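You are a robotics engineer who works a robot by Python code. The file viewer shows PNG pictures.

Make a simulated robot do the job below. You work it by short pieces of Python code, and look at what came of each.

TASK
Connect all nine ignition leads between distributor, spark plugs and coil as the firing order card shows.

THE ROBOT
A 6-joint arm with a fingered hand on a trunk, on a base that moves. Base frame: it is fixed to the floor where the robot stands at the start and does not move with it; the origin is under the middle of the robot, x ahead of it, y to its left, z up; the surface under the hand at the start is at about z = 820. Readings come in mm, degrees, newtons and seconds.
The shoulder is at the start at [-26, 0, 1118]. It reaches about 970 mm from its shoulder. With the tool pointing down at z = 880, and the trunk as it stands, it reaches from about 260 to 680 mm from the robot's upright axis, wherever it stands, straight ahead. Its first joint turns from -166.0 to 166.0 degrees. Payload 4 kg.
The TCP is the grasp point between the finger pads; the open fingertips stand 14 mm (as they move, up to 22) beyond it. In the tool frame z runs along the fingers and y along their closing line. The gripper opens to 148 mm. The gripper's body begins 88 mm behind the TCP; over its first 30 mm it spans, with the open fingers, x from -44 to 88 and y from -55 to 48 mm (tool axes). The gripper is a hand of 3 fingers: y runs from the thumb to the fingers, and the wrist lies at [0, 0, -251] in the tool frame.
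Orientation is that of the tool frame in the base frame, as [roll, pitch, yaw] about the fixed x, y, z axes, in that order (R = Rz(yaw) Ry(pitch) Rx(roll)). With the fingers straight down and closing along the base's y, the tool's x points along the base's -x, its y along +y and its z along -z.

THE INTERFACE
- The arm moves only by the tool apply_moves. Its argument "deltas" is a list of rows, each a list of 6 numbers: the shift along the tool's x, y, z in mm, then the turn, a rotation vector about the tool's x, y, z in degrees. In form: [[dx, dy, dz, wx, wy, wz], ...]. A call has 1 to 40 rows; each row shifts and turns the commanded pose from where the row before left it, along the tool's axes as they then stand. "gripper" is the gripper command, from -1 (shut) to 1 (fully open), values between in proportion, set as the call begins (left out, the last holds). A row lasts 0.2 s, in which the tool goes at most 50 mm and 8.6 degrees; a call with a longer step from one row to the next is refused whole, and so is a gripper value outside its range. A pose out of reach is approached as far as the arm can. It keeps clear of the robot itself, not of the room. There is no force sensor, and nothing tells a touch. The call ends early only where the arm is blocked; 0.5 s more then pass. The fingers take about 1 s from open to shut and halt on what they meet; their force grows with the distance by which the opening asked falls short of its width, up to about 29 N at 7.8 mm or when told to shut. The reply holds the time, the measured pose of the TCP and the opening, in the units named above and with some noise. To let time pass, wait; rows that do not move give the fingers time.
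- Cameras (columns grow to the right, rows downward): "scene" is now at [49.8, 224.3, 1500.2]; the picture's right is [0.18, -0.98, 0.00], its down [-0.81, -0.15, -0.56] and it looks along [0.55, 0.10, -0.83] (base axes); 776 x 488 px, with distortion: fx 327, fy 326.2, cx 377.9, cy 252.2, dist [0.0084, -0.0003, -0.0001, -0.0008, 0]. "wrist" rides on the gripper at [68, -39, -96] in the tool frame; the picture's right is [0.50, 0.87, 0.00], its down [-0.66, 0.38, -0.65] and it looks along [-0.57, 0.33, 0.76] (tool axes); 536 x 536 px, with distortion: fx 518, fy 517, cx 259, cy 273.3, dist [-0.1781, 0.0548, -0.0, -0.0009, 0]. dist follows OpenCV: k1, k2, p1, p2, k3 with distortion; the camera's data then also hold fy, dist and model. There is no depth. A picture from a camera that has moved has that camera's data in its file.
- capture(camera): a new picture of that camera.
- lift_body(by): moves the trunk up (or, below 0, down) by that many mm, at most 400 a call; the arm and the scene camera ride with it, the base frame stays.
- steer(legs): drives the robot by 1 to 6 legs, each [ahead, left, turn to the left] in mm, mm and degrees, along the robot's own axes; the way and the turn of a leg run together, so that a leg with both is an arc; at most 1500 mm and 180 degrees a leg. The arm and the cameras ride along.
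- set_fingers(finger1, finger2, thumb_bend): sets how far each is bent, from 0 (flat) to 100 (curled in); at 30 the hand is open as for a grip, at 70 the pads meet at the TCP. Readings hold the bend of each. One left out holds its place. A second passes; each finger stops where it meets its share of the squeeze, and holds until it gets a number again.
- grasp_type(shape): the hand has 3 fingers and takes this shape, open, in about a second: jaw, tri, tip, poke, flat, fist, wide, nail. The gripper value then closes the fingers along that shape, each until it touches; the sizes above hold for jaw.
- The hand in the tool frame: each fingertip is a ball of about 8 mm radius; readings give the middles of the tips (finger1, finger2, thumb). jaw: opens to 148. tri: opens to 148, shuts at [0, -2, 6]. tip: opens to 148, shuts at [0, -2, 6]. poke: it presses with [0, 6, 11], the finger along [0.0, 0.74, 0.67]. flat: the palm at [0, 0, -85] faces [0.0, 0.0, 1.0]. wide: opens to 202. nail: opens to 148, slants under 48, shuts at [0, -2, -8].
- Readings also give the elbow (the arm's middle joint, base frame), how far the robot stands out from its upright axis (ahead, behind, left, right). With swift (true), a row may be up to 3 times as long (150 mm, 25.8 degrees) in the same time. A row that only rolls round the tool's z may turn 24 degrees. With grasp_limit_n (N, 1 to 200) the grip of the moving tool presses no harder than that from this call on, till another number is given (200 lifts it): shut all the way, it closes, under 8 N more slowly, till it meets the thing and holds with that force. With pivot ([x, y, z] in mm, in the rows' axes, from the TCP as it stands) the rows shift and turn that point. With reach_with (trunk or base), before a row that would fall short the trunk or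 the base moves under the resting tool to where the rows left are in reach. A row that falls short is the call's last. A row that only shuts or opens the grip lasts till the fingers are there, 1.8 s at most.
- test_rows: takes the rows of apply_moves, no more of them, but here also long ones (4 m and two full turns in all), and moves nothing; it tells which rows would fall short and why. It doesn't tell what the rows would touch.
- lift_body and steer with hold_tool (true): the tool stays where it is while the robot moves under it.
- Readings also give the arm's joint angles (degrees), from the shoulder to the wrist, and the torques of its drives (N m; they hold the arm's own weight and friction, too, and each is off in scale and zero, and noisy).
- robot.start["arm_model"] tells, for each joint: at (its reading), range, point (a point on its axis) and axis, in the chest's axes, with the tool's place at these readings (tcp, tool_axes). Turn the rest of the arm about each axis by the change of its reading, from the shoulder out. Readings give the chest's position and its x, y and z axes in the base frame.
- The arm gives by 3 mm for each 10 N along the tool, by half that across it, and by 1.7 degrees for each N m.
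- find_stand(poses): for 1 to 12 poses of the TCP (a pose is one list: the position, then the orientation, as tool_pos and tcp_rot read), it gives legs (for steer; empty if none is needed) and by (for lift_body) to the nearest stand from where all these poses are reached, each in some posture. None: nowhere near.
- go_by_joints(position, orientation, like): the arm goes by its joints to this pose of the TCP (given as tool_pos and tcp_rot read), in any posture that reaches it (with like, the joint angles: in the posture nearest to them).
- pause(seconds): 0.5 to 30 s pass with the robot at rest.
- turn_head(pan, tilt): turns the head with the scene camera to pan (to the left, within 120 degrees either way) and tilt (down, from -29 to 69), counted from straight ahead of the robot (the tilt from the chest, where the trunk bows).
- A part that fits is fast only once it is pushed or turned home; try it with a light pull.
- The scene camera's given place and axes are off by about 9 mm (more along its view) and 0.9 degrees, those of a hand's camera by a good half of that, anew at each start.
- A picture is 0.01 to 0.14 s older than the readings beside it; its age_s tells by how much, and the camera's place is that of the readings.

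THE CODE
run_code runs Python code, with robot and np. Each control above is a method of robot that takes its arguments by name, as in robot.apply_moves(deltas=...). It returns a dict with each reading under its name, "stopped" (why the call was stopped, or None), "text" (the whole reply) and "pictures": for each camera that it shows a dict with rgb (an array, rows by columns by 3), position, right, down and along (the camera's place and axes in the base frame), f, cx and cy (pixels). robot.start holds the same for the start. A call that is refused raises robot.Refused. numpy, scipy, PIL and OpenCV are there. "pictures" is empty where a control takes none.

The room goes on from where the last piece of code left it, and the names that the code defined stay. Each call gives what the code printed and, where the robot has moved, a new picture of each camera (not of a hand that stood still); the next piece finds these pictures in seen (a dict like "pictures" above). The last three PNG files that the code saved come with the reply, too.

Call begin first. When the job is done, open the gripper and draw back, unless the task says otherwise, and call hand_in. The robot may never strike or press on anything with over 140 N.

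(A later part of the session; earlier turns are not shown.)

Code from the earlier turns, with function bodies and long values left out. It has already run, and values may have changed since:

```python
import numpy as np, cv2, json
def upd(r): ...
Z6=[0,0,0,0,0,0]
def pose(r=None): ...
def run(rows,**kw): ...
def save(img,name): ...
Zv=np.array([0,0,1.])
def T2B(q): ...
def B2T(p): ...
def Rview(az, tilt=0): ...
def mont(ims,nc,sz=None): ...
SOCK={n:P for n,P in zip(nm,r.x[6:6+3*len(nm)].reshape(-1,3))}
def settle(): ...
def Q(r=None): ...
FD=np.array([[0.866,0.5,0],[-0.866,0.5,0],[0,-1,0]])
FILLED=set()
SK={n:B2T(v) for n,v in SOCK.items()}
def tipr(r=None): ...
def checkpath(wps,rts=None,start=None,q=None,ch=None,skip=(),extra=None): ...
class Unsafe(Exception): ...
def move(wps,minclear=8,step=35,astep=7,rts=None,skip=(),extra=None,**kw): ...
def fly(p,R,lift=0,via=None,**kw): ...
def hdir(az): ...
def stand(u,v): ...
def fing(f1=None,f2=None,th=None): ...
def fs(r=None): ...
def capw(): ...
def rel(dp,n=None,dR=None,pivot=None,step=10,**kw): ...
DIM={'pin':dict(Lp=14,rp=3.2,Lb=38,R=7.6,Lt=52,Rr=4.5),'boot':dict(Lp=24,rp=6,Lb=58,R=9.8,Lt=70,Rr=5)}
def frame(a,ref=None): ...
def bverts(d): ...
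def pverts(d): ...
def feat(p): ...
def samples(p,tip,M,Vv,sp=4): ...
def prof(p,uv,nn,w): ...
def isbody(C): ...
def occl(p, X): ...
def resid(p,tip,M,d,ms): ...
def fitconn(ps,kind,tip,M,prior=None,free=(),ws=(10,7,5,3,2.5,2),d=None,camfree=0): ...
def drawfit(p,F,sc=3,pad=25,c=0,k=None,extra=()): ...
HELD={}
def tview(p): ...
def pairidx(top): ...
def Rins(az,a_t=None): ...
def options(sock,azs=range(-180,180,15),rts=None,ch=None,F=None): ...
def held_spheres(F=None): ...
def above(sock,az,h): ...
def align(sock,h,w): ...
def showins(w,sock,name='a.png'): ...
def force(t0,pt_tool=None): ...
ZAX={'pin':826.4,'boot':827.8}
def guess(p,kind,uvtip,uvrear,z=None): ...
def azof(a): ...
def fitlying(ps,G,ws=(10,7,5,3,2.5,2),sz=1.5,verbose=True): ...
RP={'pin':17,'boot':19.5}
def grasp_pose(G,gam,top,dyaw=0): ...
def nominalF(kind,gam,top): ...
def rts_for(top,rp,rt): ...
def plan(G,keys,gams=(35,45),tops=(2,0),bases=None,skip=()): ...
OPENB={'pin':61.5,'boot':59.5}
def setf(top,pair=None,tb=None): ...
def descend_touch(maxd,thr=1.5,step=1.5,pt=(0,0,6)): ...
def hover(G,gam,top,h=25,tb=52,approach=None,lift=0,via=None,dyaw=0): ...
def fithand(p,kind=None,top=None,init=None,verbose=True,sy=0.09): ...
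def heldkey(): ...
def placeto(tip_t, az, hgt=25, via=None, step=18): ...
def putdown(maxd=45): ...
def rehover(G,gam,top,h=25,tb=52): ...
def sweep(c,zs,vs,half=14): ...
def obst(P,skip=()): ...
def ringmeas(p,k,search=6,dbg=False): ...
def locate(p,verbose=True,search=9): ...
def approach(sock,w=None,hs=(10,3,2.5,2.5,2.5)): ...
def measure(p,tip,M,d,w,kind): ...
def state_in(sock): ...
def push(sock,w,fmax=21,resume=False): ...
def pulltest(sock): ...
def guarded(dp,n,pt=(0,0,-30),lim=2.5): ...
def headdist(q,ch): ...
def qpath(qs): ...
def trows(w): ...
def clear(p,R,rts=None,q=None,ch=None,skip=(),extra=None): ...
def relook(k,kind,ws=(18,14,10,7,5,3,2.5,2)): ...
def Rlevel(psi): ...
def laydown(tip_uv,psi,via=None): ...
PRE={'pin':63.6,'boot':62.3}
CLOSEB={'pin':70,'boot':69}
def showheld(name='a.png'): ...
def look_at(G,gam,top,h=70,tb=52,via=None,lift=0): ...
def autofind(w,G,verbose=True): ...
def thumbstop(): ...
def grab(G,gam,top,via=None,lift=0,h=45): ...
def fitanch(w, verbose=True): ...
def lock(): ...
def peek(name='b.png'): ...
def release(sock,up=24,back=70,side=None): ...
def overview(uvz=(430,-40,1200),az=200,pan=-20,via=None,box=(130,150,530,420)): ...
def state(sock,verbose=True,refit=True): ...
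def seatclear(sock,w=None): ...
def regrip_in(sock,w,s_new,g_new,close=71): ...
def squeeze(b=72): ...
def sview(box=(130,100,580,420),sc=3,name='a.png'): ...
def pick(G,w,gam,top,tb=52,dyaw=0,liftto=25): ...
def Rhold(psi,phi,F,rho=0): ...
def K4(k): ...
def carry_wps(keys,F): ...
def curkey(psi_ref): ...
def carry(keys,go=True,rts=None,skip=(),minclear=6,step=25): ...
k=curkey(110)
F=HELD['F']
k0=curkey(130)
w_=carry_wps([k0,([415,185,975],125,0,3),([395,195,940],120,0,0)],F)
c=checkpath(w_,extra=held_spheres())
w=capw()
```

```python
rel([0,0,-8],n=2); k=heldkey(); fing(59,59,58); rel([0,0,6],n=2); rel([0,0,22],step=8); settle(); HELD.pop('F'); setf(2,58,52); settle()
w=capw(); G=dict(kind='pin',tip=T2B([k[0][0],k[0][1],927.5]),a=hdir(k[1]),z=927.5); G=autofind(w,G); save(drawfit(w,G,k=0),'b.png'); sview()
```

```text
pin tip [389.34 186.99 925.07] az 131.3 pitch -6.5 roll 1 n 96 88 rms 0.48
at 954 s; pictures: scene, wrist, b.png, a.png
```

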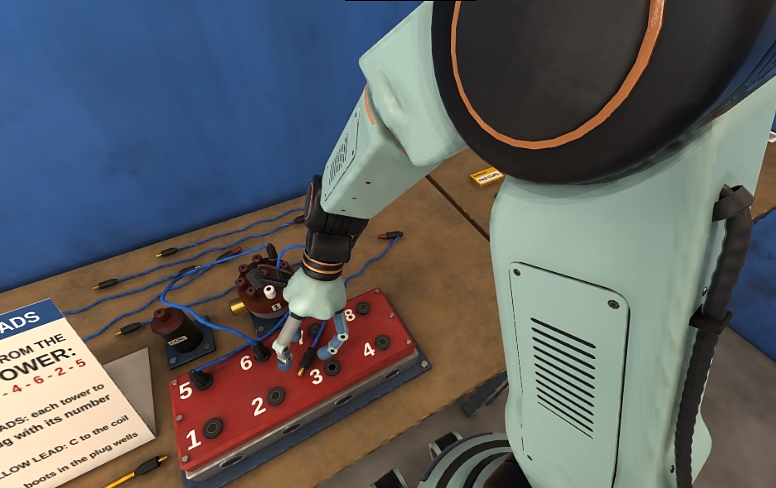

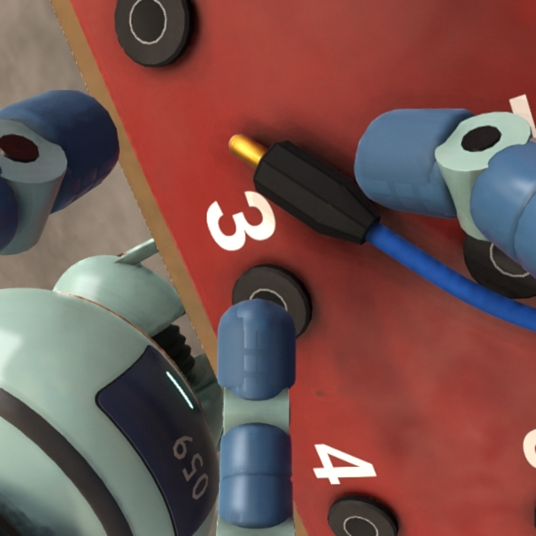

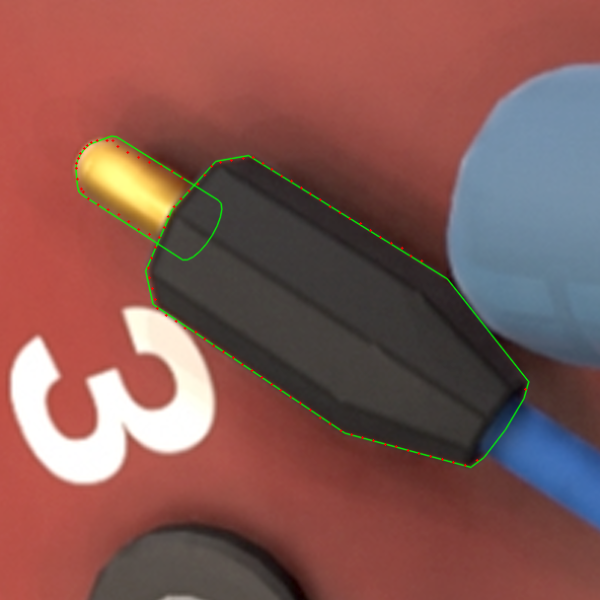

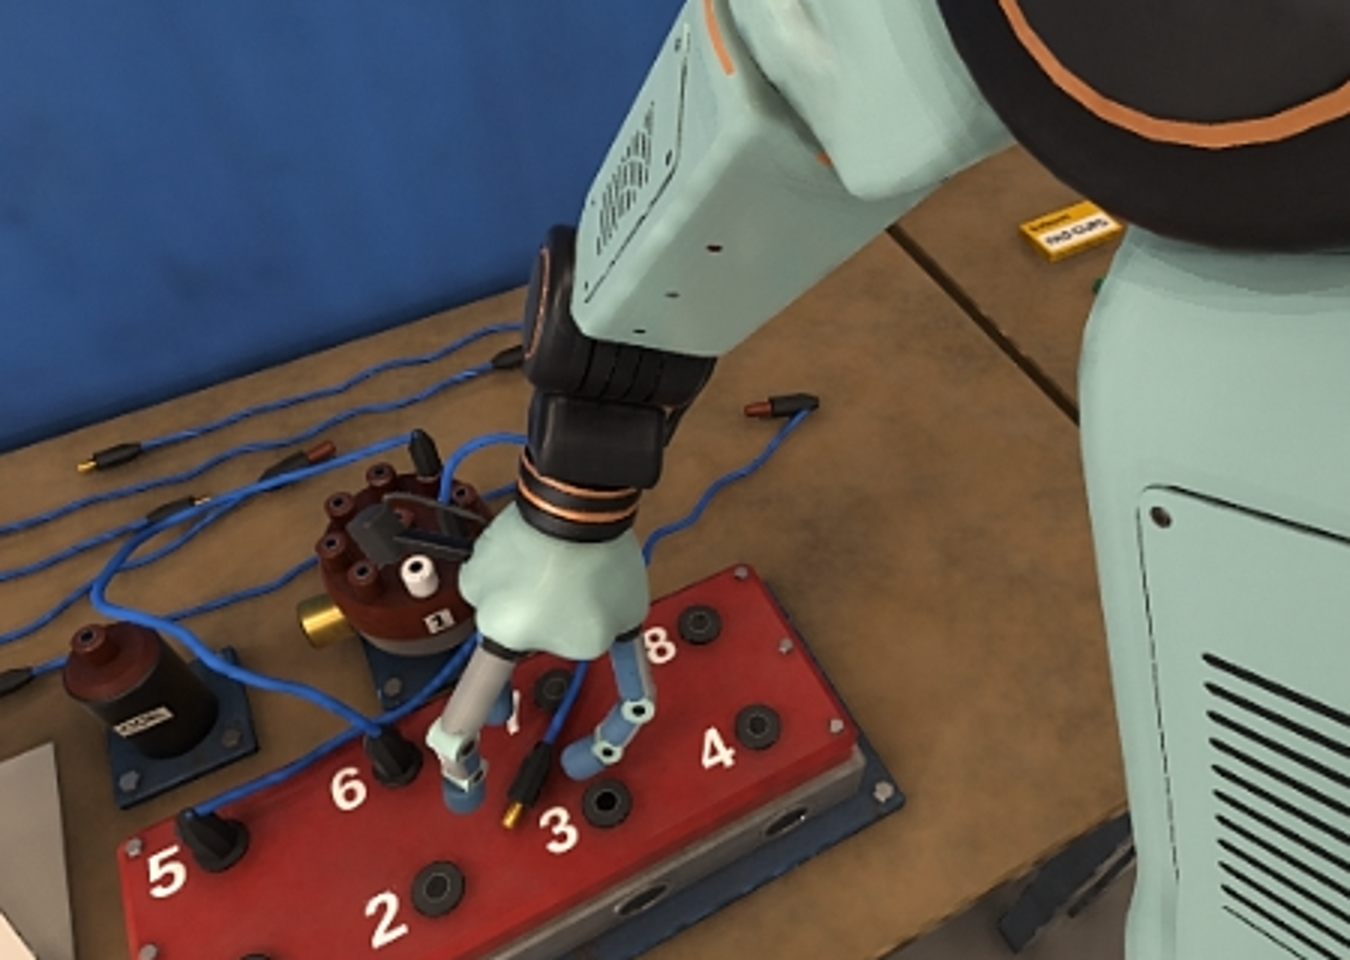

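```python
print(RP,PRE,CLOSEB,OPENB,DIM,ZAX,FD)
kt1=[([410,175,990],120,-10,20),([450,175,1040],108,0,60),([500,180,1050],104,25,82),([545,181,1030],103,60,87),([558,181,1000],103,85,87),(SK['t1']+[0,0,22],103,90,87)]
plan(G,kt1,gams=(36,),tops=(2,0),bases=[(115,0),(115,-150),(0,-100),(60,250),(0,100)])
```

```text
{'pin': 17, 'boot': 19.5} {'pin': 63.6, 'boot': 62.3} {'pin': 70, 'boot': 69} {'pin': 61.5, 'boot': 59.5} {'pin': {'Lp': 14.8, 'rp': 3.45, 'Lb': 38.6, 'R': 8.78, 'Lt': 50.5, 'Rr': 4.8}, 'boot': {'Lp': 24.6, 'rp': 5.92, 'Lb': 56.6, 'R': 10.63, 'Lt': 68.9, 'Rr': 4.7}} {'pin': 826.4, 'boot': 827.8} [[ 0.87  0.5   0.  ]
 [-0.87  0.5   0.  ]
 [ 0.   -1.    0.  ]]
(115, 0) 36 2 pick [ -1.  32. 113.  40.  73.  21.] (-2.3, 'engine', 0) | carry True 6.9 (11.7, 'engine', 0) 56.1 [-26.   6. 131. -87.  12.  98.]
(115, 0) 36 0 pick [ -1.  32. 113.  40.  73. -99.] (-2.3, 'engine', 16) | carry False -19.6 (11.7, 'engine', 16) 56.1 [-26.   6. 131. -87.  12. -22.]
(115, -150) 36 2 pick [-19.  35. 108.  51.  67.  31.] (-2.3, 'engine', 0) | carry True 6.0 (11.7, 'engine', 0) 65.0 [-44.  17. 115. -69.  26.  93.]
(115, -150) 36 0 pick [-19.  35. 108.  51.  67. -89.] (-2.3, 'engine', 16) | carry False -24.9 (11.7, 'engine', 16) 65.0 [-44.  17. 115. -69.  26. -27.]
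(0, -100) 36 2 pick [-11.  45.  84.  44.  81.  37.] (-2.3, 'engine', 0) | carry True 26.2 (11.7, 'engine', 0) 17.1 [-31.  24. 102. -51.  20.  64.]
(0, -100) 36 0 pick [-11.  45.  84.  44.  81. -83.] (-2.3, 'engine', 16) | carry False -9.7 (11.7, 'engine', 16) 17.1 [-31.  24. 102. -51.  20. -56.]
(60, 250) 36 2 pick [25. 43. 89. 21. 93. 13.] (-2.3, 'engine', 0) | carry True 12.7 (11.7, 'engine', 0) 7.0 [ 16.   9. 125.  75.  17. -94.]
(60, 250) 36 0 pick [  25.   43.   89.   21.   93. -107.] (-2.3, 'engine', 16) | carry False -41.9 (11.7, 'engine', 16) 7.0 [  16.    9.  125.   75.   17. -214.]
(0, 100) 36 2 pick [ 9. 44. 85. 32. 90. 25.] (-2.3, 'engine', 0) | carry True 21.7 (11.7, 'engine', 0) 16.7 [ -7.  15. 115.   9.   6. -12.]
(0, 100) 36 0 pick [  9.  44.  85.  32.  90. -95.] (-2.3, 'engine', 16) | carry False -10.1 (11.7, 'engine', 16) 16.7 [  -7.   15.  115.    9.    6. -132.]
at 954 s; pictures: none, as the robot has not moved
```

```python
plan(G,kt1,gams=(36,),tops=(2,),bases=[(60,290),(20,290)])
rel([0,0,60],step=20); stand(60,280); w=grab(G,36,2); lock(); print(curkey(120))
```

```text
(60, 290) 36 2 pick [29. 46. 84. 19. 96. 11.] (-2.3, 'engine', 0) | carry True 8.7 (11.7, 'engine', 0) 6.1 [ 21.  11. 123.  73.  21. -96.]
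(20, 290) 36 2 pick [ 27.  50.  74.  20. 101.  14.] (-2.3, 'engine', 0) | carry True 5.6 (11.7, 'engine', 0) 4.7 [ 19.  15. 115.  65.  21. -86.]
base (array([ 56.15, 270.13]), 0.5) None
pin tip [388.6  186.54 924.88] az 131.6 pitch -6.8 roll -0 n 92 83 rms 0.44
pin tip [388.34 186.29 925.46] az 131.2 pitch -6.3 roll 1 n 84 75 rms 0.58
(-0.6, 'w3', 9)
pre [20.72 20.83] touch after 6.0 [-0.36  0.33  1.38] [20.72 20.85]
in hand: tip [ -0.09 -14.71  35.63] gam 35.7 yaw 1.0 s 34.0 off [0.03 1.47] n 72 68 rms 0.55
bend [66.0, 66.0, 52.0] r [13.29 14.51 41.3 ] z [7.8 6.5 6. ] side [-3.17  3.87 -0.8 ] gap 31.9
(array([385.29, 192.66, 956.49]), 130.1481388073266, 0.1439346294936171)
thumb 67.3
anchored: tip moved [0.05 0.16 0.04] gam 35.6 56 55 rms 0.27
(array([385.36, 192.65, 956.34]), 130.06971561211276, 0.2068891449150406, -1.3737478114727253)
at 983 s; pictures: scene, wrist, a.png
```

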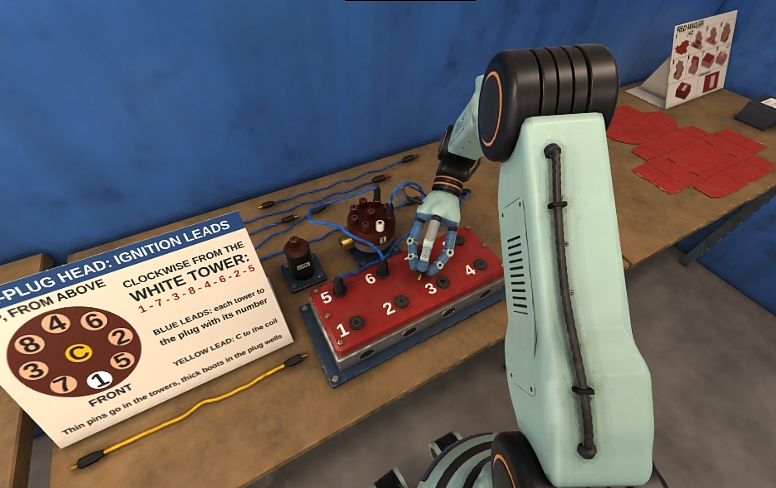

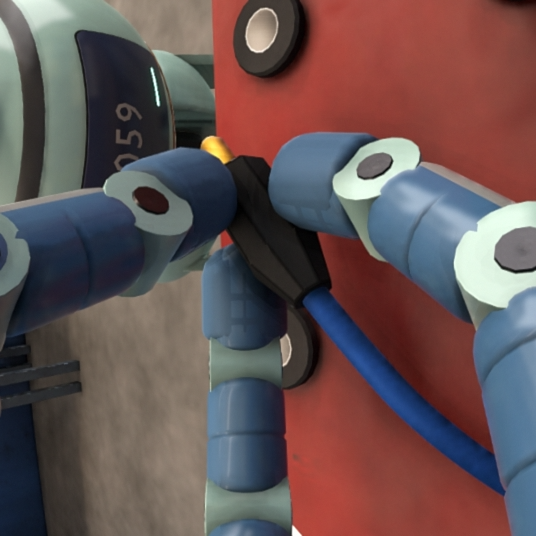

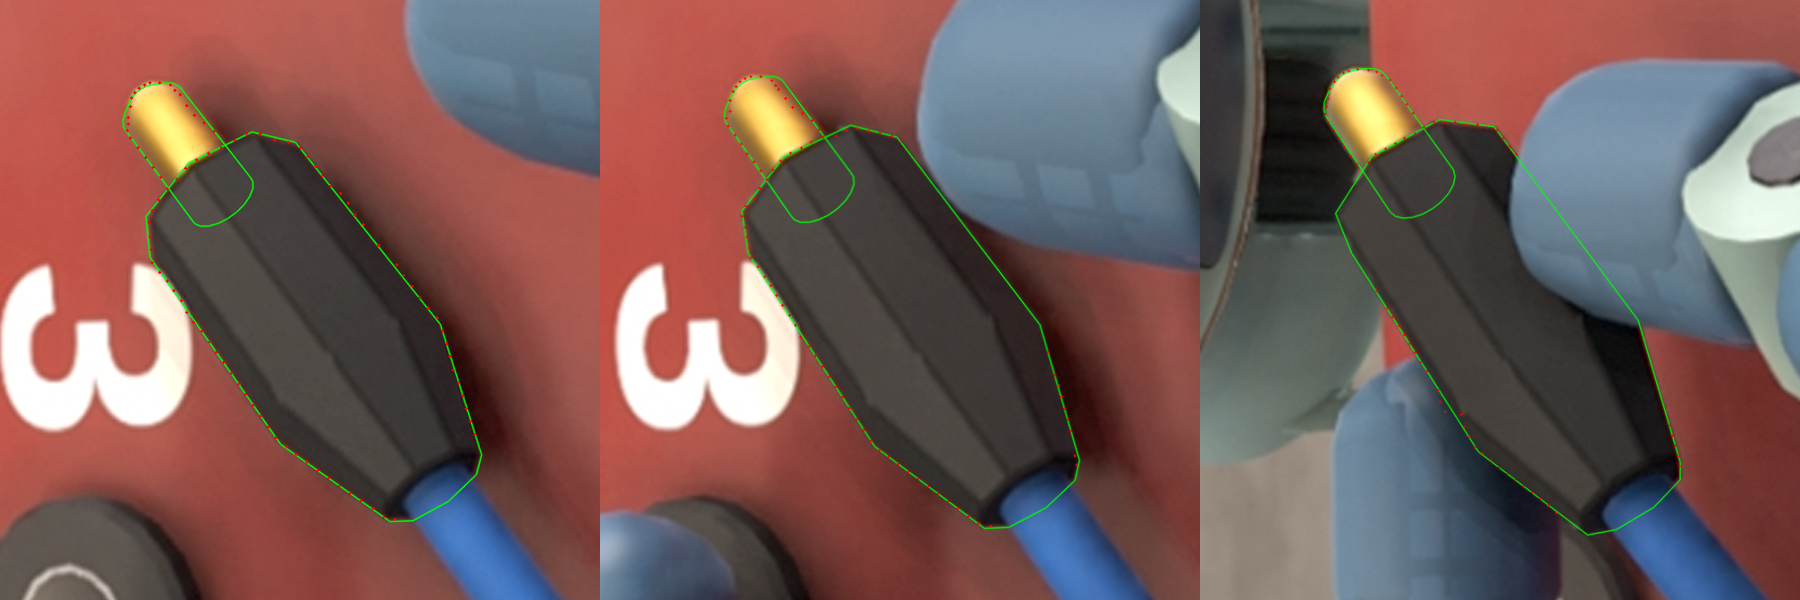

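```python
def check(name=None):
    w=capw(); F0=HELD['F']; HELD['g']=F0['g']; HELD['s']=F0['s']; F=fithand(w,init=F0,verbose=False)
    top=HELD['top']; f=FD[top]/np.linalg.norm(FD[top]); lat=np.cross([0,0,1],f); mid=w['tips'][pairidx(top)].mean(0); v=F['tip']-mid; v=v-F['a']*(v@F['a'])
    F['off']=float(v@np.cross(F['a'],lat)); F['yaw']=float(np.degrees(np.arcsin(F['a']@lat))); t=w['tips']
    print('  gam %.1f yaw %.1f s %.1f off %.1f'%(F['g'],F['yaw'],F['s'],F['off']),F['inl'],F['n'],'side',np.sum(t*np.cross([0,0,1],FD),1).round(1),'r',tipr().round(1))
    im=drawfit(F['q'],F,k=0)
    if name: save(im,name)
    return F,im
def mcarry(keys,dg=9,step=25,**kw):
    ims=[]; g0=HELD['F']['g']; ok=True
    for k in keys:
        F=HELD['F']; k0=curkey(k[1]); w=carry_wps([k0,k],F); t=trows(w[2::3]+[w[-1]])
        if not t.startswith('every'): raise Unsafe(t)
        move(w,step=step,astep=7,extra=held_spheres(),minclear=kw.get('minclear',6),skip=kw.get('skip',()))
        F,im=check(); ims.append(im)
        if F['inl']>0.75*F['n']: HELD['F']=F
        if abs(F['g']-g0)>dg or F['inl']<0.7*F['n']: print('STOP at',k); ok=False; break
    save(mont(ims,min(len(ims),3),(450,450)),'b.png'); return ok
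mcarry(kt1[:3]); sview((200,100,560,380))
```

```text
gam 36.2 yaw 1.4 s 34.4 off 1.3 48 55 side [-2.4  4.1  0. ] r [14.  14.6 14.2]
  gam 38.6 yaw 3.2 s 34.6 off 0.5 59 66 side [-2.4  2.3  0. ] r [14.  15.  14.2]
  gam 42.4 yaw 5.5 s 34.9 off 1.4 63 68 side [-2.4  2.3  0. ] r [14.  15.  14.2]
at 1006 s; pictures: scene, wrist, b.png, a.png
```

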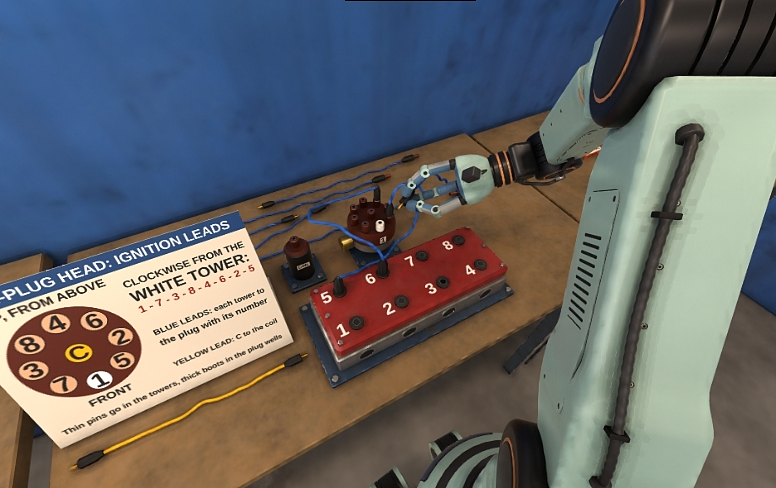

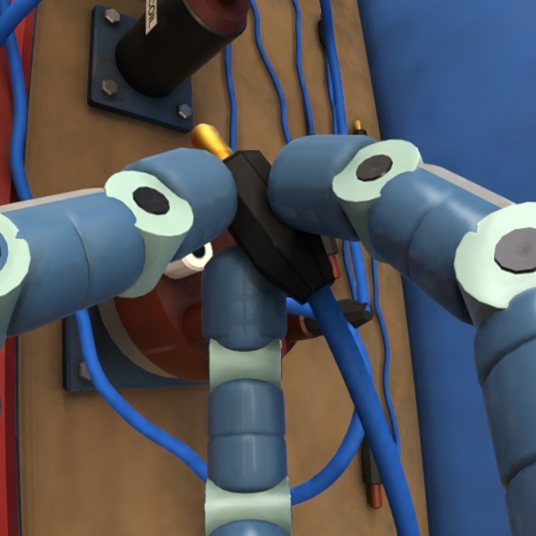

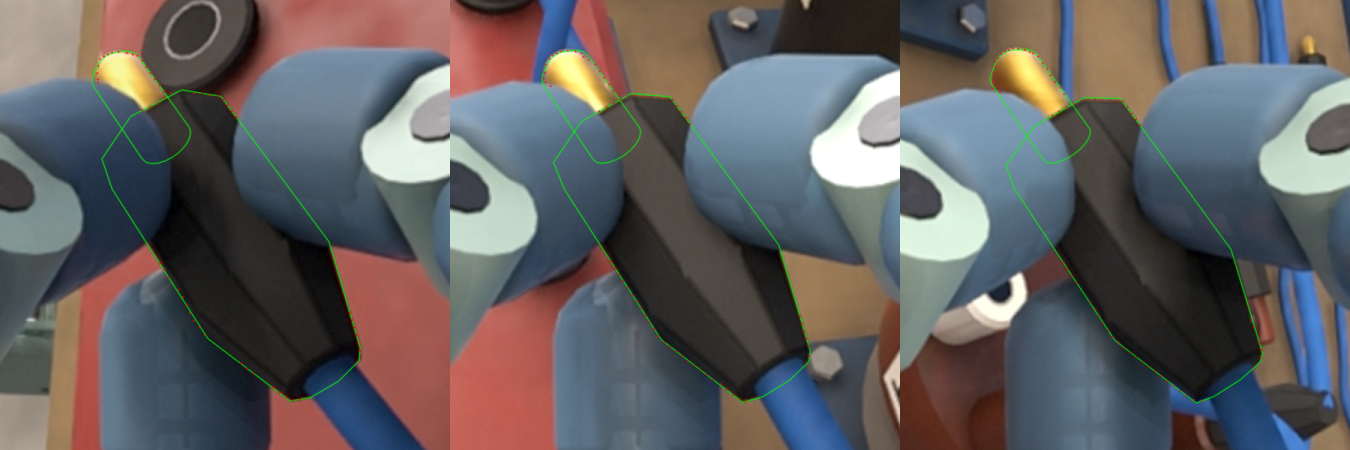

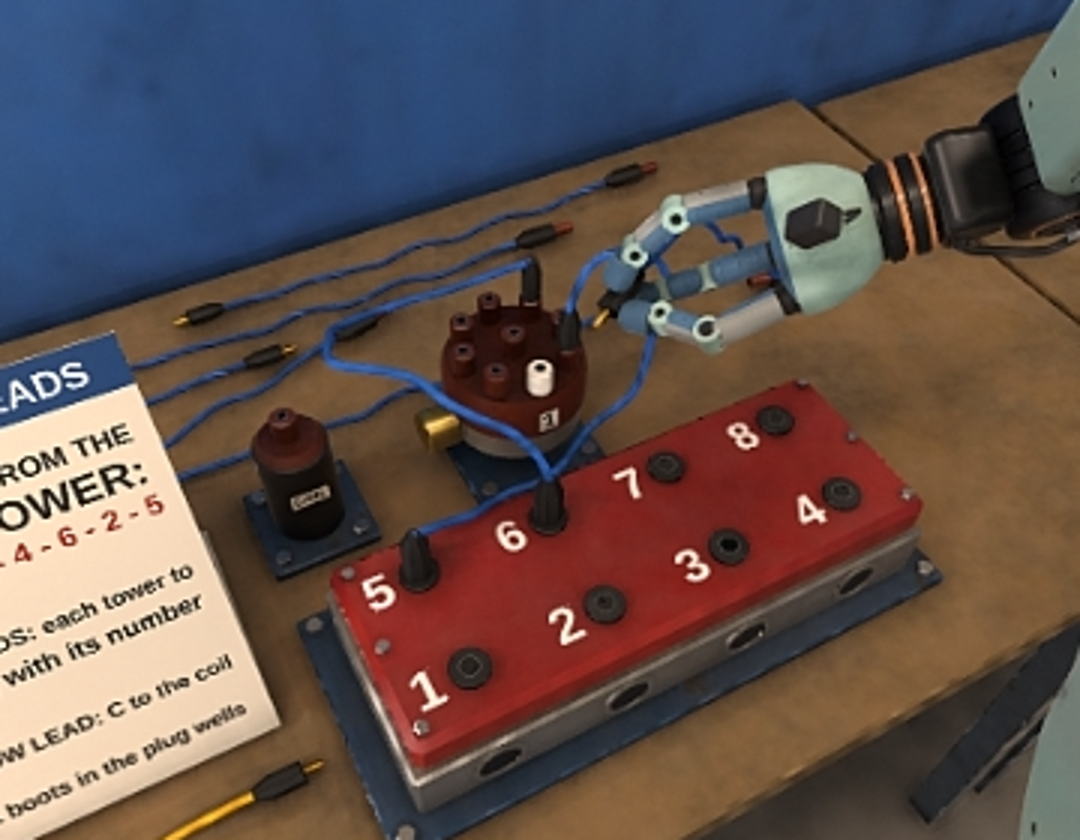

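```python
print(curkey(104))
ok=mcarry([([535,181,1040],103,55,95),([556,181,1005],103,82,97)],dg=9); print(ok,Q()); sview((200,100,560,380))
```

```text
(array([ 498.55,  180.82, 1052.32]), 107.83203883153425, 22.40452640048756, 77.97751659125697)
  gam 44.1 yaw 8.2 s 35.9 off 3.0 57 69 side [-2.4  4.6  0. ] r [14.  14.6 14.2]
  gam 32.3 yaw 11.1 s 36.8 off 3.2 45 60 side [-2.4  4.6  0. ] r [14.  14.6 14.2]
STOP at ([556, 181, 1005], 103, 82, 97)
False [  29.2   11.5  122.7   81.8   40.9 -123.6]
at 1026 s; pictures: scene, wrist, b.png, a.png
```

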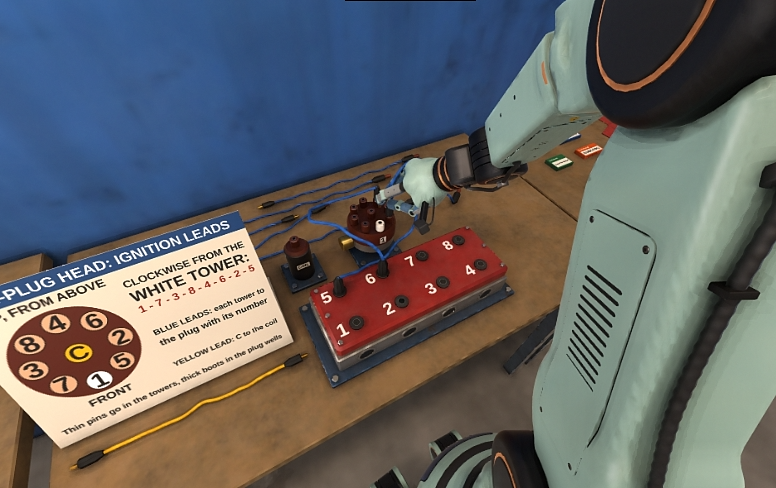

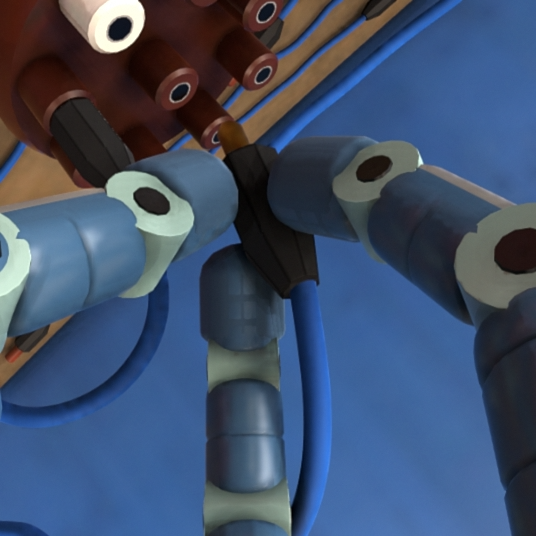

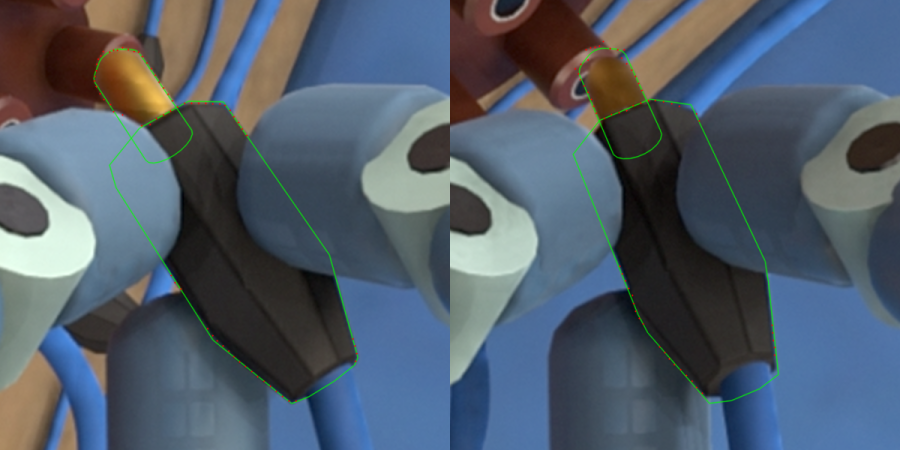

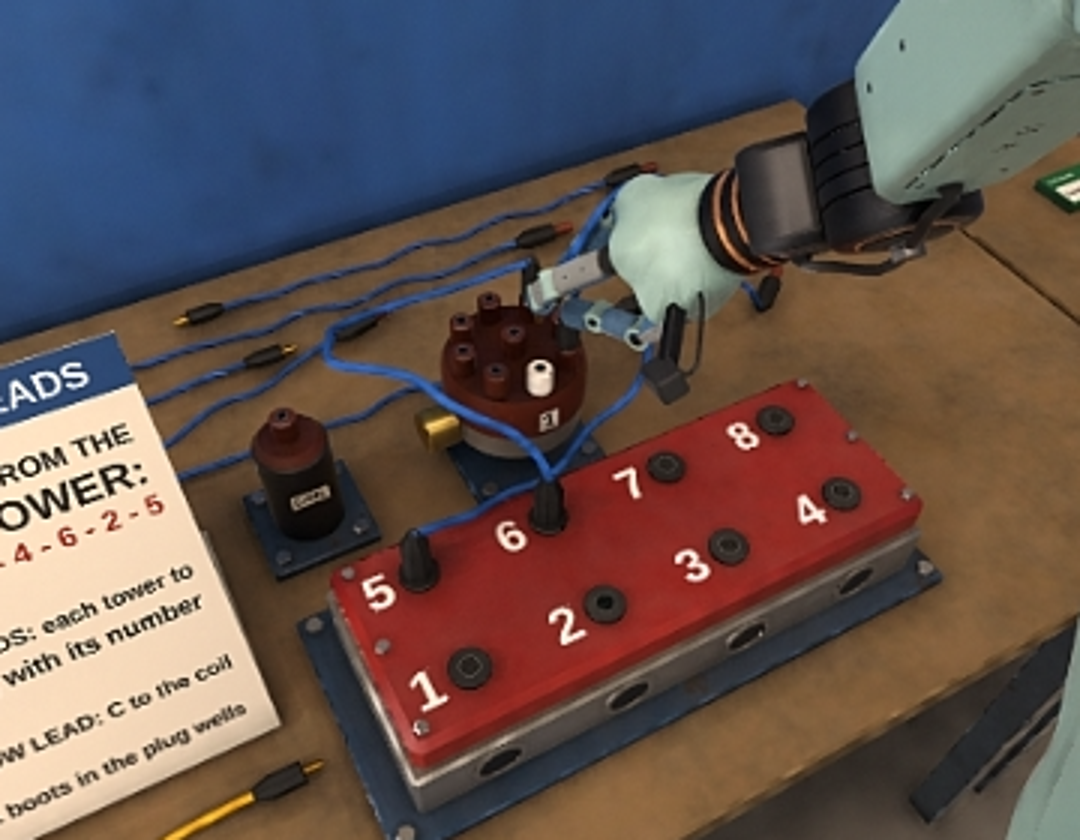

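```python
HELD['g']=32; HELD['s']=36; F,im=check('a.png'); HELD['F']=F; w=state('t1'); print(curkey(103)); options('t1',range(150,230,10))
```

```text
gam 28.9 yaw 9.8 s 38.3 off 2.8 55 59 side [-2.4  4.6  0. ] r [14.  14.6 14.2]
locate ['t1', 't3', 't8', 'tC'] shift [ 0.2   0.33 -0.19] res 0.28
in hand: tip [  8.08 -12.08  43.  ] gam 28.2 yaw 14.0 s 40.0 off [-0.74  2.54] n 64 56 rms 0.48
tip-sock (u,v,z) [-0.29  7.13 48.25] tilt [ 8.9  19.94]
(array([ 561.96,  188.74, 1003.11]), 65.71239911572107, 67.64046290621944, 120.7947016958579)
150 [  4.  14. 121. -57.  16.  51.] qm 26 (6.5, 'in_t5', 9)
160 [  7.  13. 123. -45.   8.  29.] qm 24 (4.9, 'in_t5', 9)
170 [ 11.  12. 123.  17.   5. -44.] qm 24 (3.7, 'in_t5', 9)
180 [ 15.  13. 123.  57.  11. -95.] qm 24 (3.2, 'in_t5', 9)
190 [  18.   14.  121.   62.   18. -111.] qm 26 (3.2, 'in_t5', 9)
200 [  21.   16.  118.   61.   25. -121.] qm 29 (3.9, 'in_t5', 9)
210 [  23.   18.  115.   58.   33. -127.] qm 32 (5.2, 'in_t5', 9)
220 [  25.   20.  111.   54.   40. -133.] qm 36 (6.9, 'in_t5', 9)
at 1035 s; pictures: a.png
```

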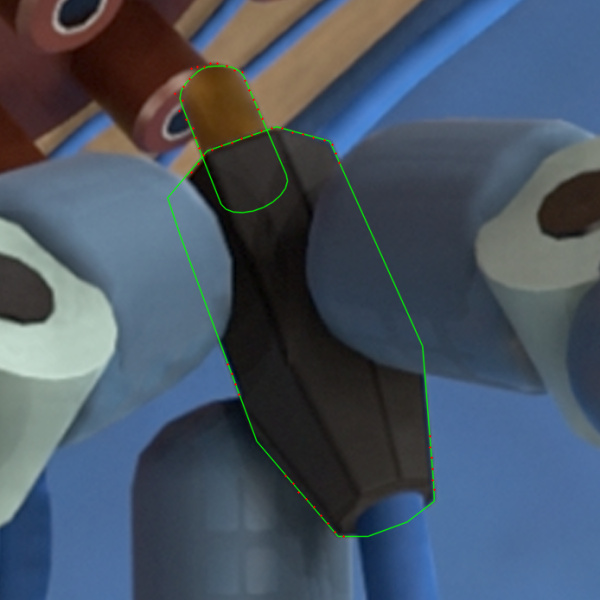

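```python
import time
def qstate(sock,verbose=True):
    t=time.time(); w=capw(); F0=HELD['F']; q=tview(w); top=HELD['top']; f=FD[top]/np.linalg.norm(FD[top]); pr=w['tips'][pairidx(top)]; mid=pr.mean(0); lat=np.cross([0,0,1],f)
    def prior(t,M):
        v=mid-t; v=v-M[:,2]*(v@M[:,2]); b=np.cross(M[:,2],lat)
        return [v@lat/0.8,(M[:,2]-F0['a'])@lat/0.08,v@b/3.0]
    F=fitconn([q],F0['kind'],F0['tip'],F0['M'],prior=prior,ws=(10,6,3,2)); a=F['a']; v=F['tip']-mid
    F['g']=float(np.degrees(np.arctan2(a@f,a[2]))); F['s']=float(v@a); F['q']=q; F['off']=float((v-a*F['s'])@np.cross(a,lat)); F['yaw']=float(np.degrees(np.arcsin(a@lat))); HELD['F']=F
    t1=time.time(); w=locate(w,False); tip=w['cp']+w['cR']@F['tip']; w['tipw']=tip; w['aw']=w['cR']@a; w['e']=tip-SOCK[sock]
    if verbose: print('g %.1f yaw %.1f s %.1f off %.1f'%(F['g'],F['yaw'],F['s'],F['off']),F['inl'],F['n'],'e',B2T(w['e']),'tilt',np.degrees(B2T(w['aw'])[:2]),'rings',w['nr'],'cpu %.1f %.1f'%(t1-t,time.time()-t1))
    return w
w=qstate('t1'); align('t1',12,w); w=qstate('t1'); i1=showins(w,'t1',None)
if HELD['F']['inl']>0.7*HELD['F']['n']:
    align('t1',3,w); w=qstate('t1')
save(mont([i1,showins(w,'t1',None)],2),'a.png'); fs()
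```

```text
g 28.5 yaw 14.6 s 41.1 off 2.6 52 62 e [-0.32  7.66 47.28] tilt [ 8.39 20.27] rings 5 cpu 7.0 0.1
g 29.0 yaw 15.3 s 41.7 off 1.9 51 59 e [-0.71  0.07 12.37] tilt [-0.68  0.2 ] rings 3 cpu 1.5 0.1
g 30.0 yaw 14.0 s 42.6 off 1.6 56 59 e [ 0.42 -0.67  1.96] tilt [-0.43 -1.52] rings 3 cpu 1.1 0.2
bend [67.0, 66.0, 67.0] r [12.54 14.69 14.2 ] z [7.4 7.5 6.1] side [-2.28  2.36  0.  ] gap 6.5
at 1047 s; pictures: scene, wrist, a.png
```

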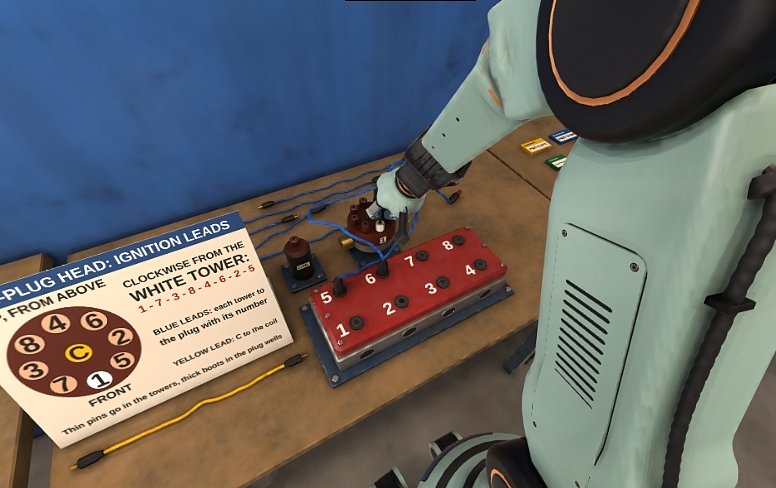

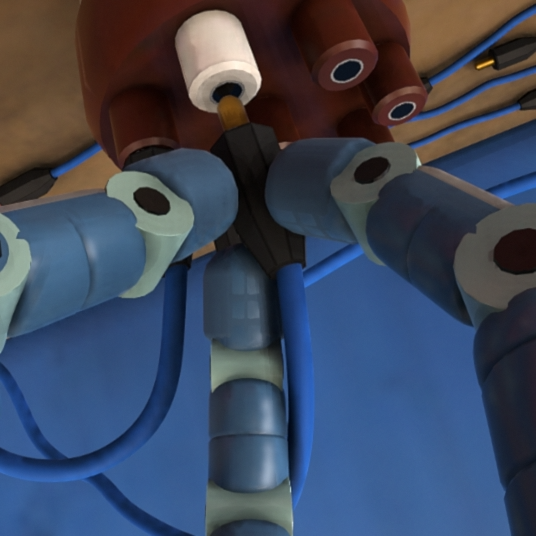

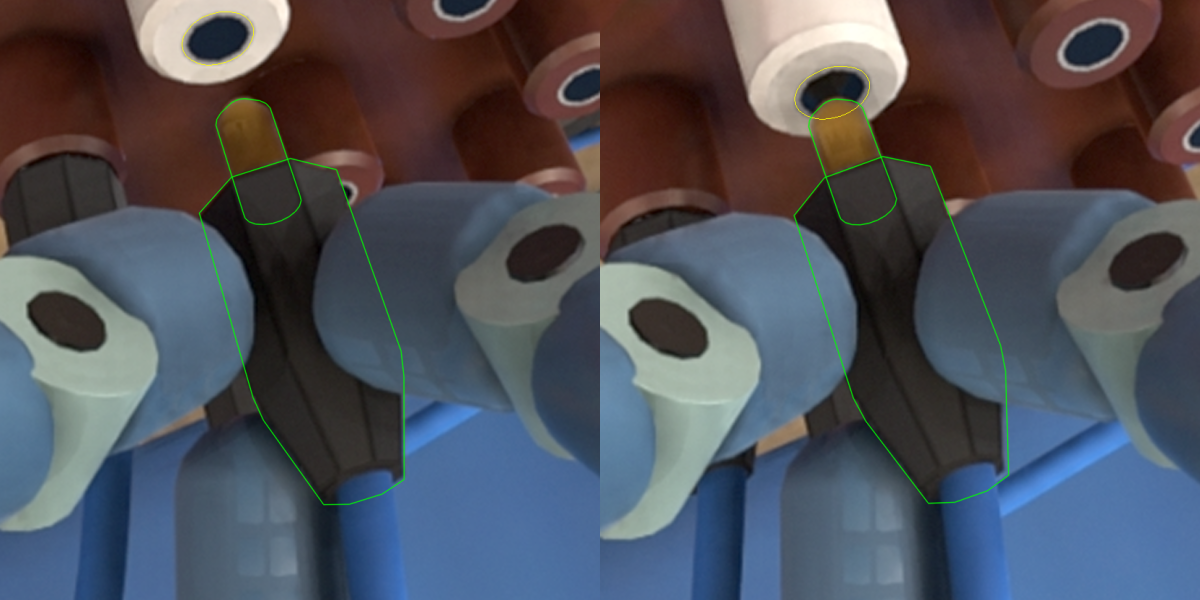

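```python
rel(-w['e']*[0.8,0.8,0]); w['cp']=w['cp']-w['e']*[0.8,0.8,0]; w['e']=w['e']*[0.2,0.2,1]; settle(); w=push('t1',w)
```

```text
HOME
-0.9:-0.0N(0.2) 2.3:-0.4N(0.3) 4.0:1.8N(0.3) 6.8:2.5N(0.5) 8.3:4.3N(0.7) 9.1:5.9N(1.1) 9.8:7.5N(1.5) 10.1:9.2N(1.5) 10.8:11.0N(1.5) 10.9:11.6N(1.0) 14.7:8.4N(1.9) 14.5:11.3N(1.0) 14.2:13.6N(1.1)
F [ 0.65 -0.9  13.64] e [ -1.07  -0.35 -14.21] g 29.0 s 40.7 35 42 rings 2
bend [68.0, 64.0, 67.0] r [11.21 17.43 14.2 ] z [6.4 7.6 6.1] side [-0.58  2.21  0.  ] gap 6.3
at 1062 s; pictures: scene, wrist, b.png
```

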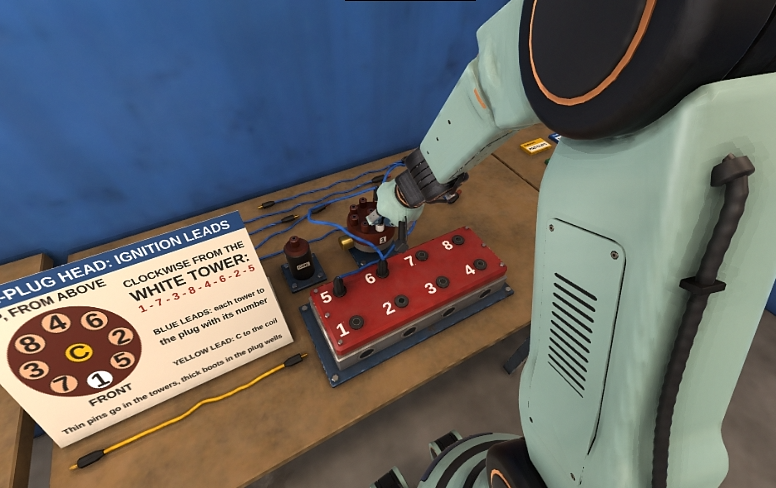

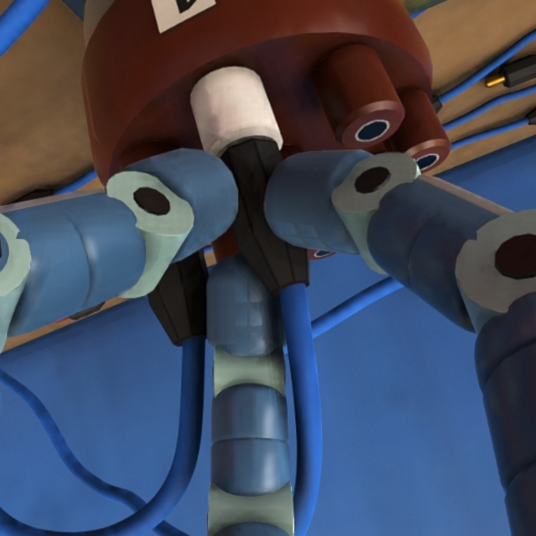

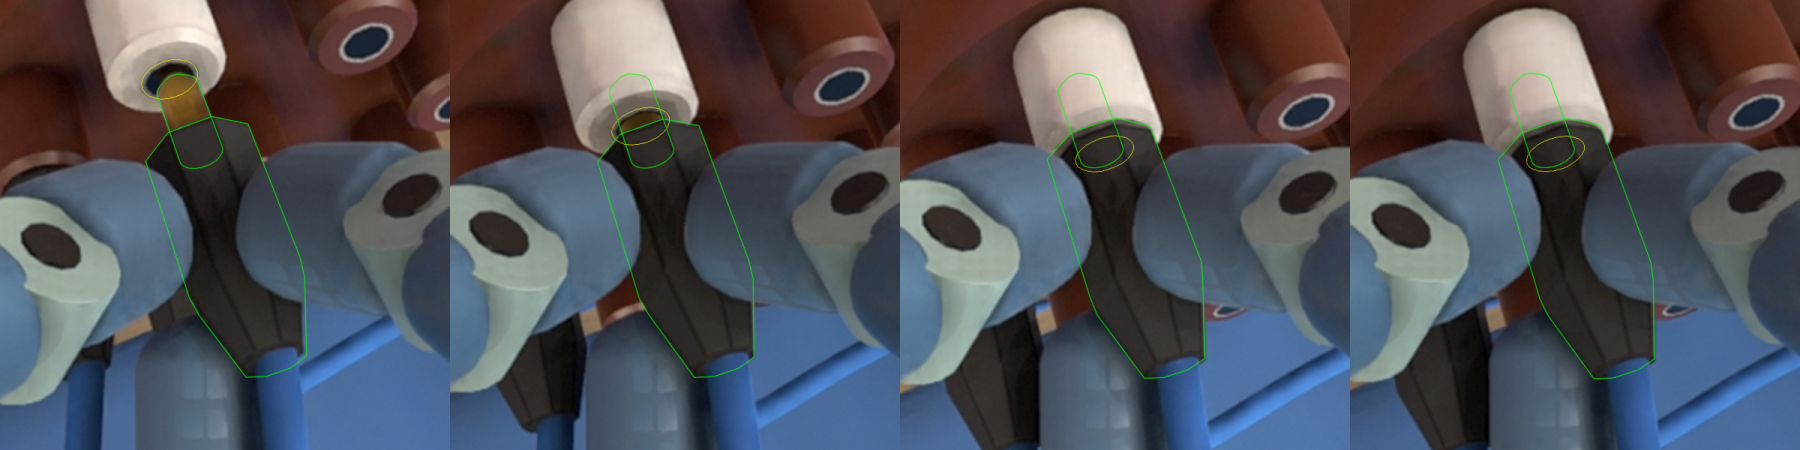

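```python
ok=pulltest('t1')
def release2(sock,pair=63.5,tb=65,up=16,out=60,rise=25,az=None):
    top=HELD['top']; rel([0,0,1.2]); v=[pair]*3; v[top]=tb; fing(*v); settle(); FILLED.add(sock); HELD.pop('F',None); p,R=pose()
    if not guarded(Zv*up,2): return False
    az=azof(-R[:,2]) if az is None else az
    return guarded(hdir(az)*out+Zv*rise,5)
if ok: print(release2('t1')); sview((200,100,560,380))
```

```text
pull 14.9:8.6N 14.6:3.1N 15.0:-0.7N 14.8:-2.8N 15.0:-4.9N holds | now 14.9:3.6N
DRAG 1 [-1.98  0.07  2.34]
False
at 1077 s; pictures: scene, wrist, a.png
```

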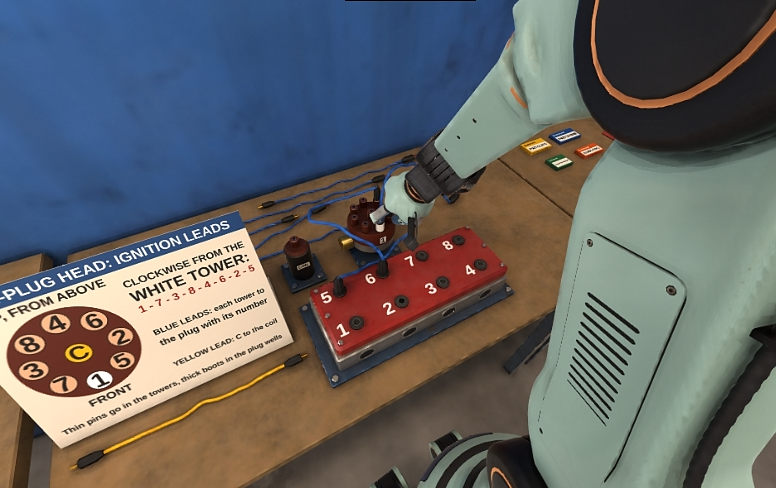

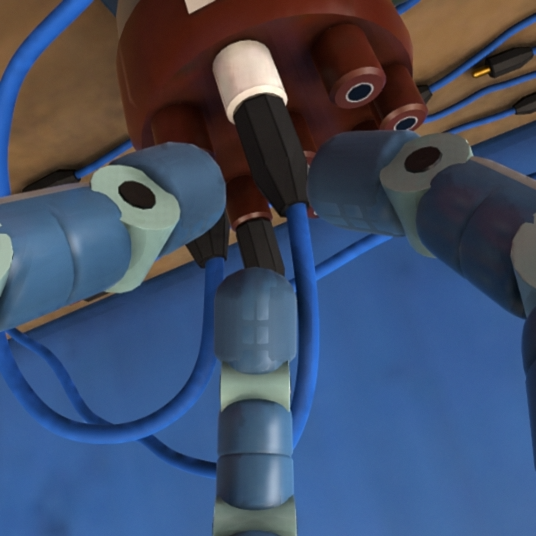

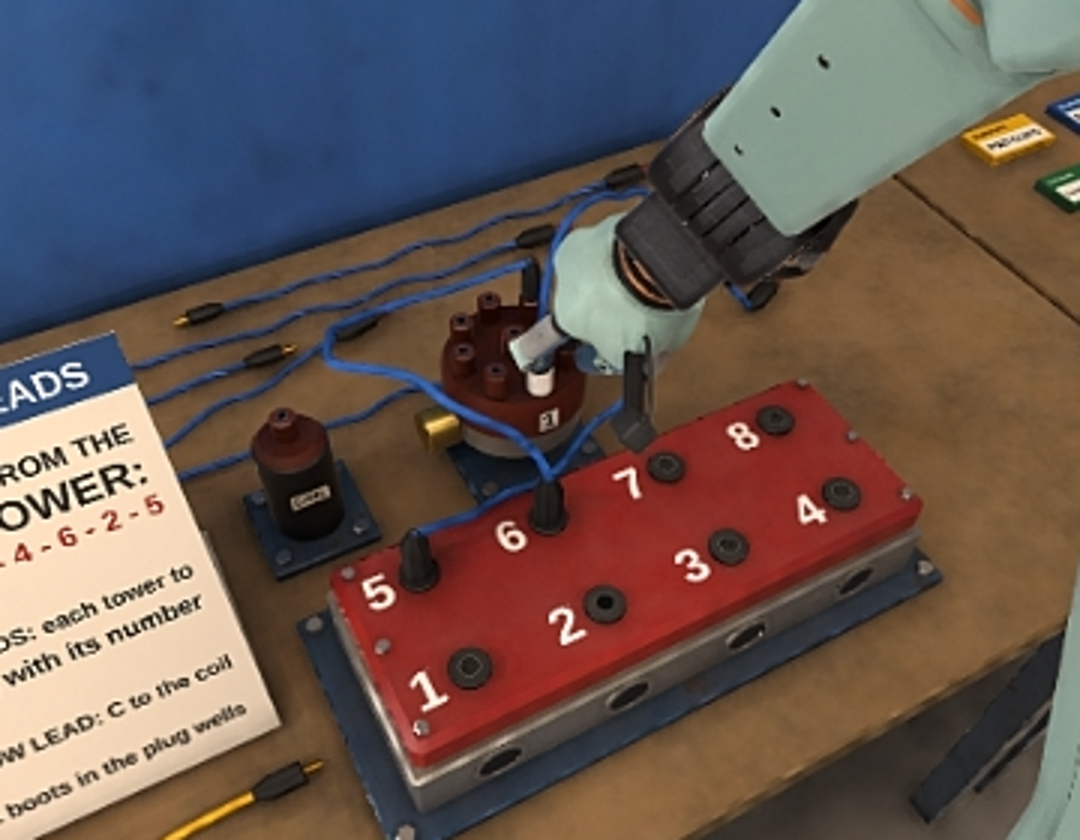

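```python
print(guarded(hdir(195)*70+Zv*25,6)); sview((200,100,560,380)); print(B2T(pose()[0]),Q())
```

```text
DRAG 2 [-2.21 -0.28  2.77]
False
[ 494.29  170.97 1022.5 ] [  20.7    2.5  130.8   60.6   17.9 -108.9]
at 1081 s; pictures: scene, wrist, a.png
```

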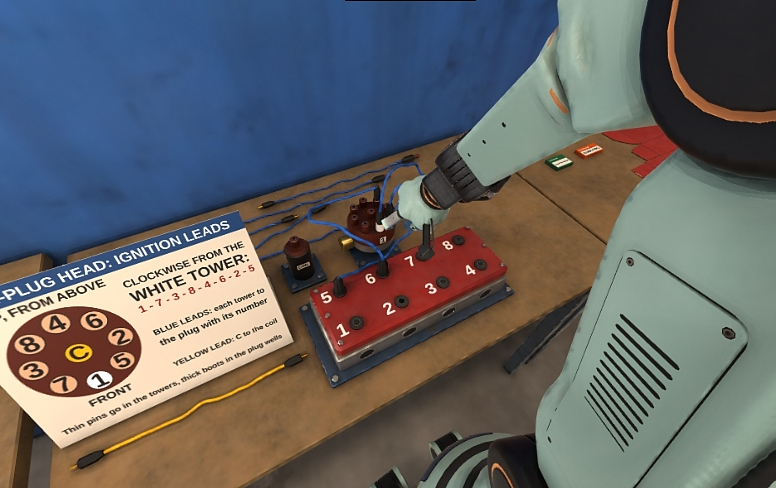

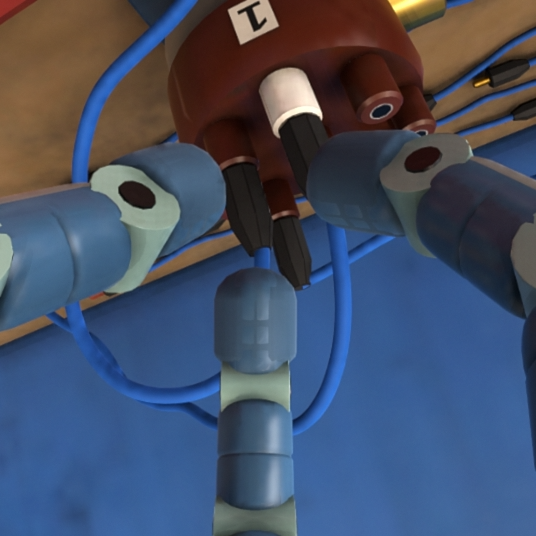

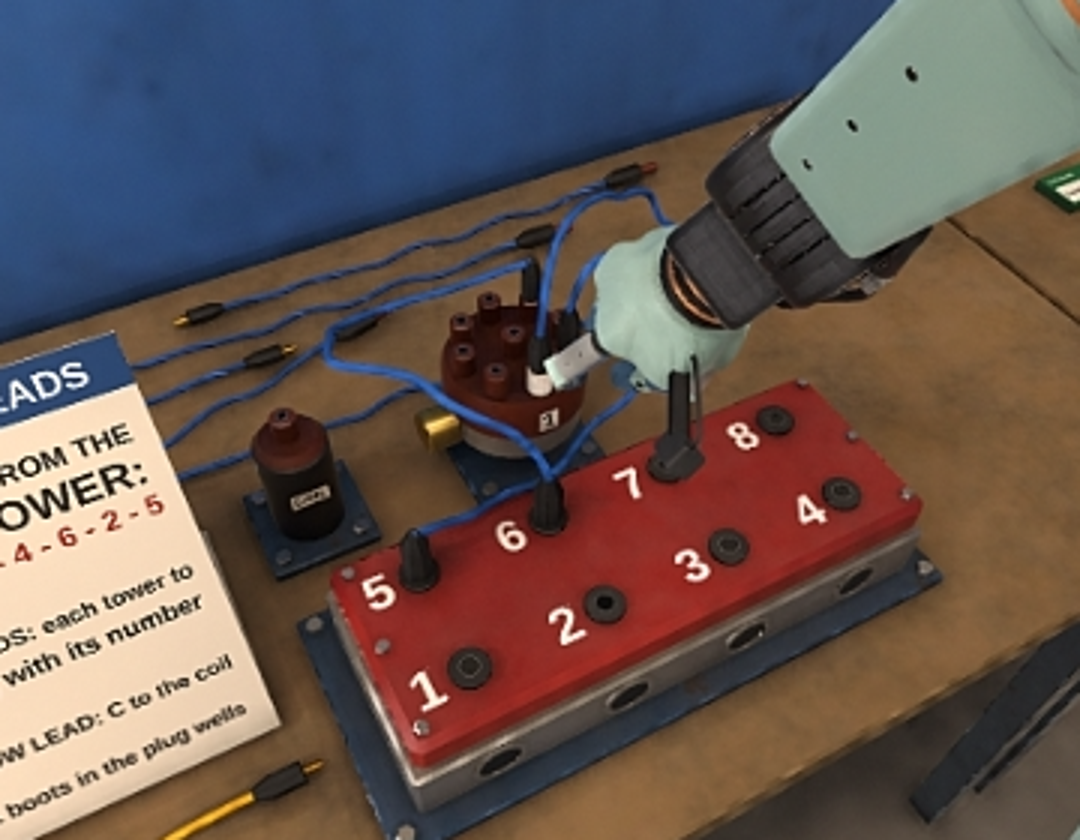

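```python
rel(hdir(195)*30+Zv*70,step=20); fly(T2B([480,20,1180]),Rview(200,0)); upd(robot.grasp_type(shape='jaw')); run([Z6]*2,gripper=1); settle(); stand(100,20)
s_=sview((130,100,580,420)); w=capw(); save(w['rgb'],'b.png'); print(Q())
```

```text
base (array([99.19, 18.37]), 0.09999999999999964) None
[  32.9   14.1   79.2    4.6   80.  -113. ]
at 1090 s; pictures: scene, wrist, a.png, b.png
```

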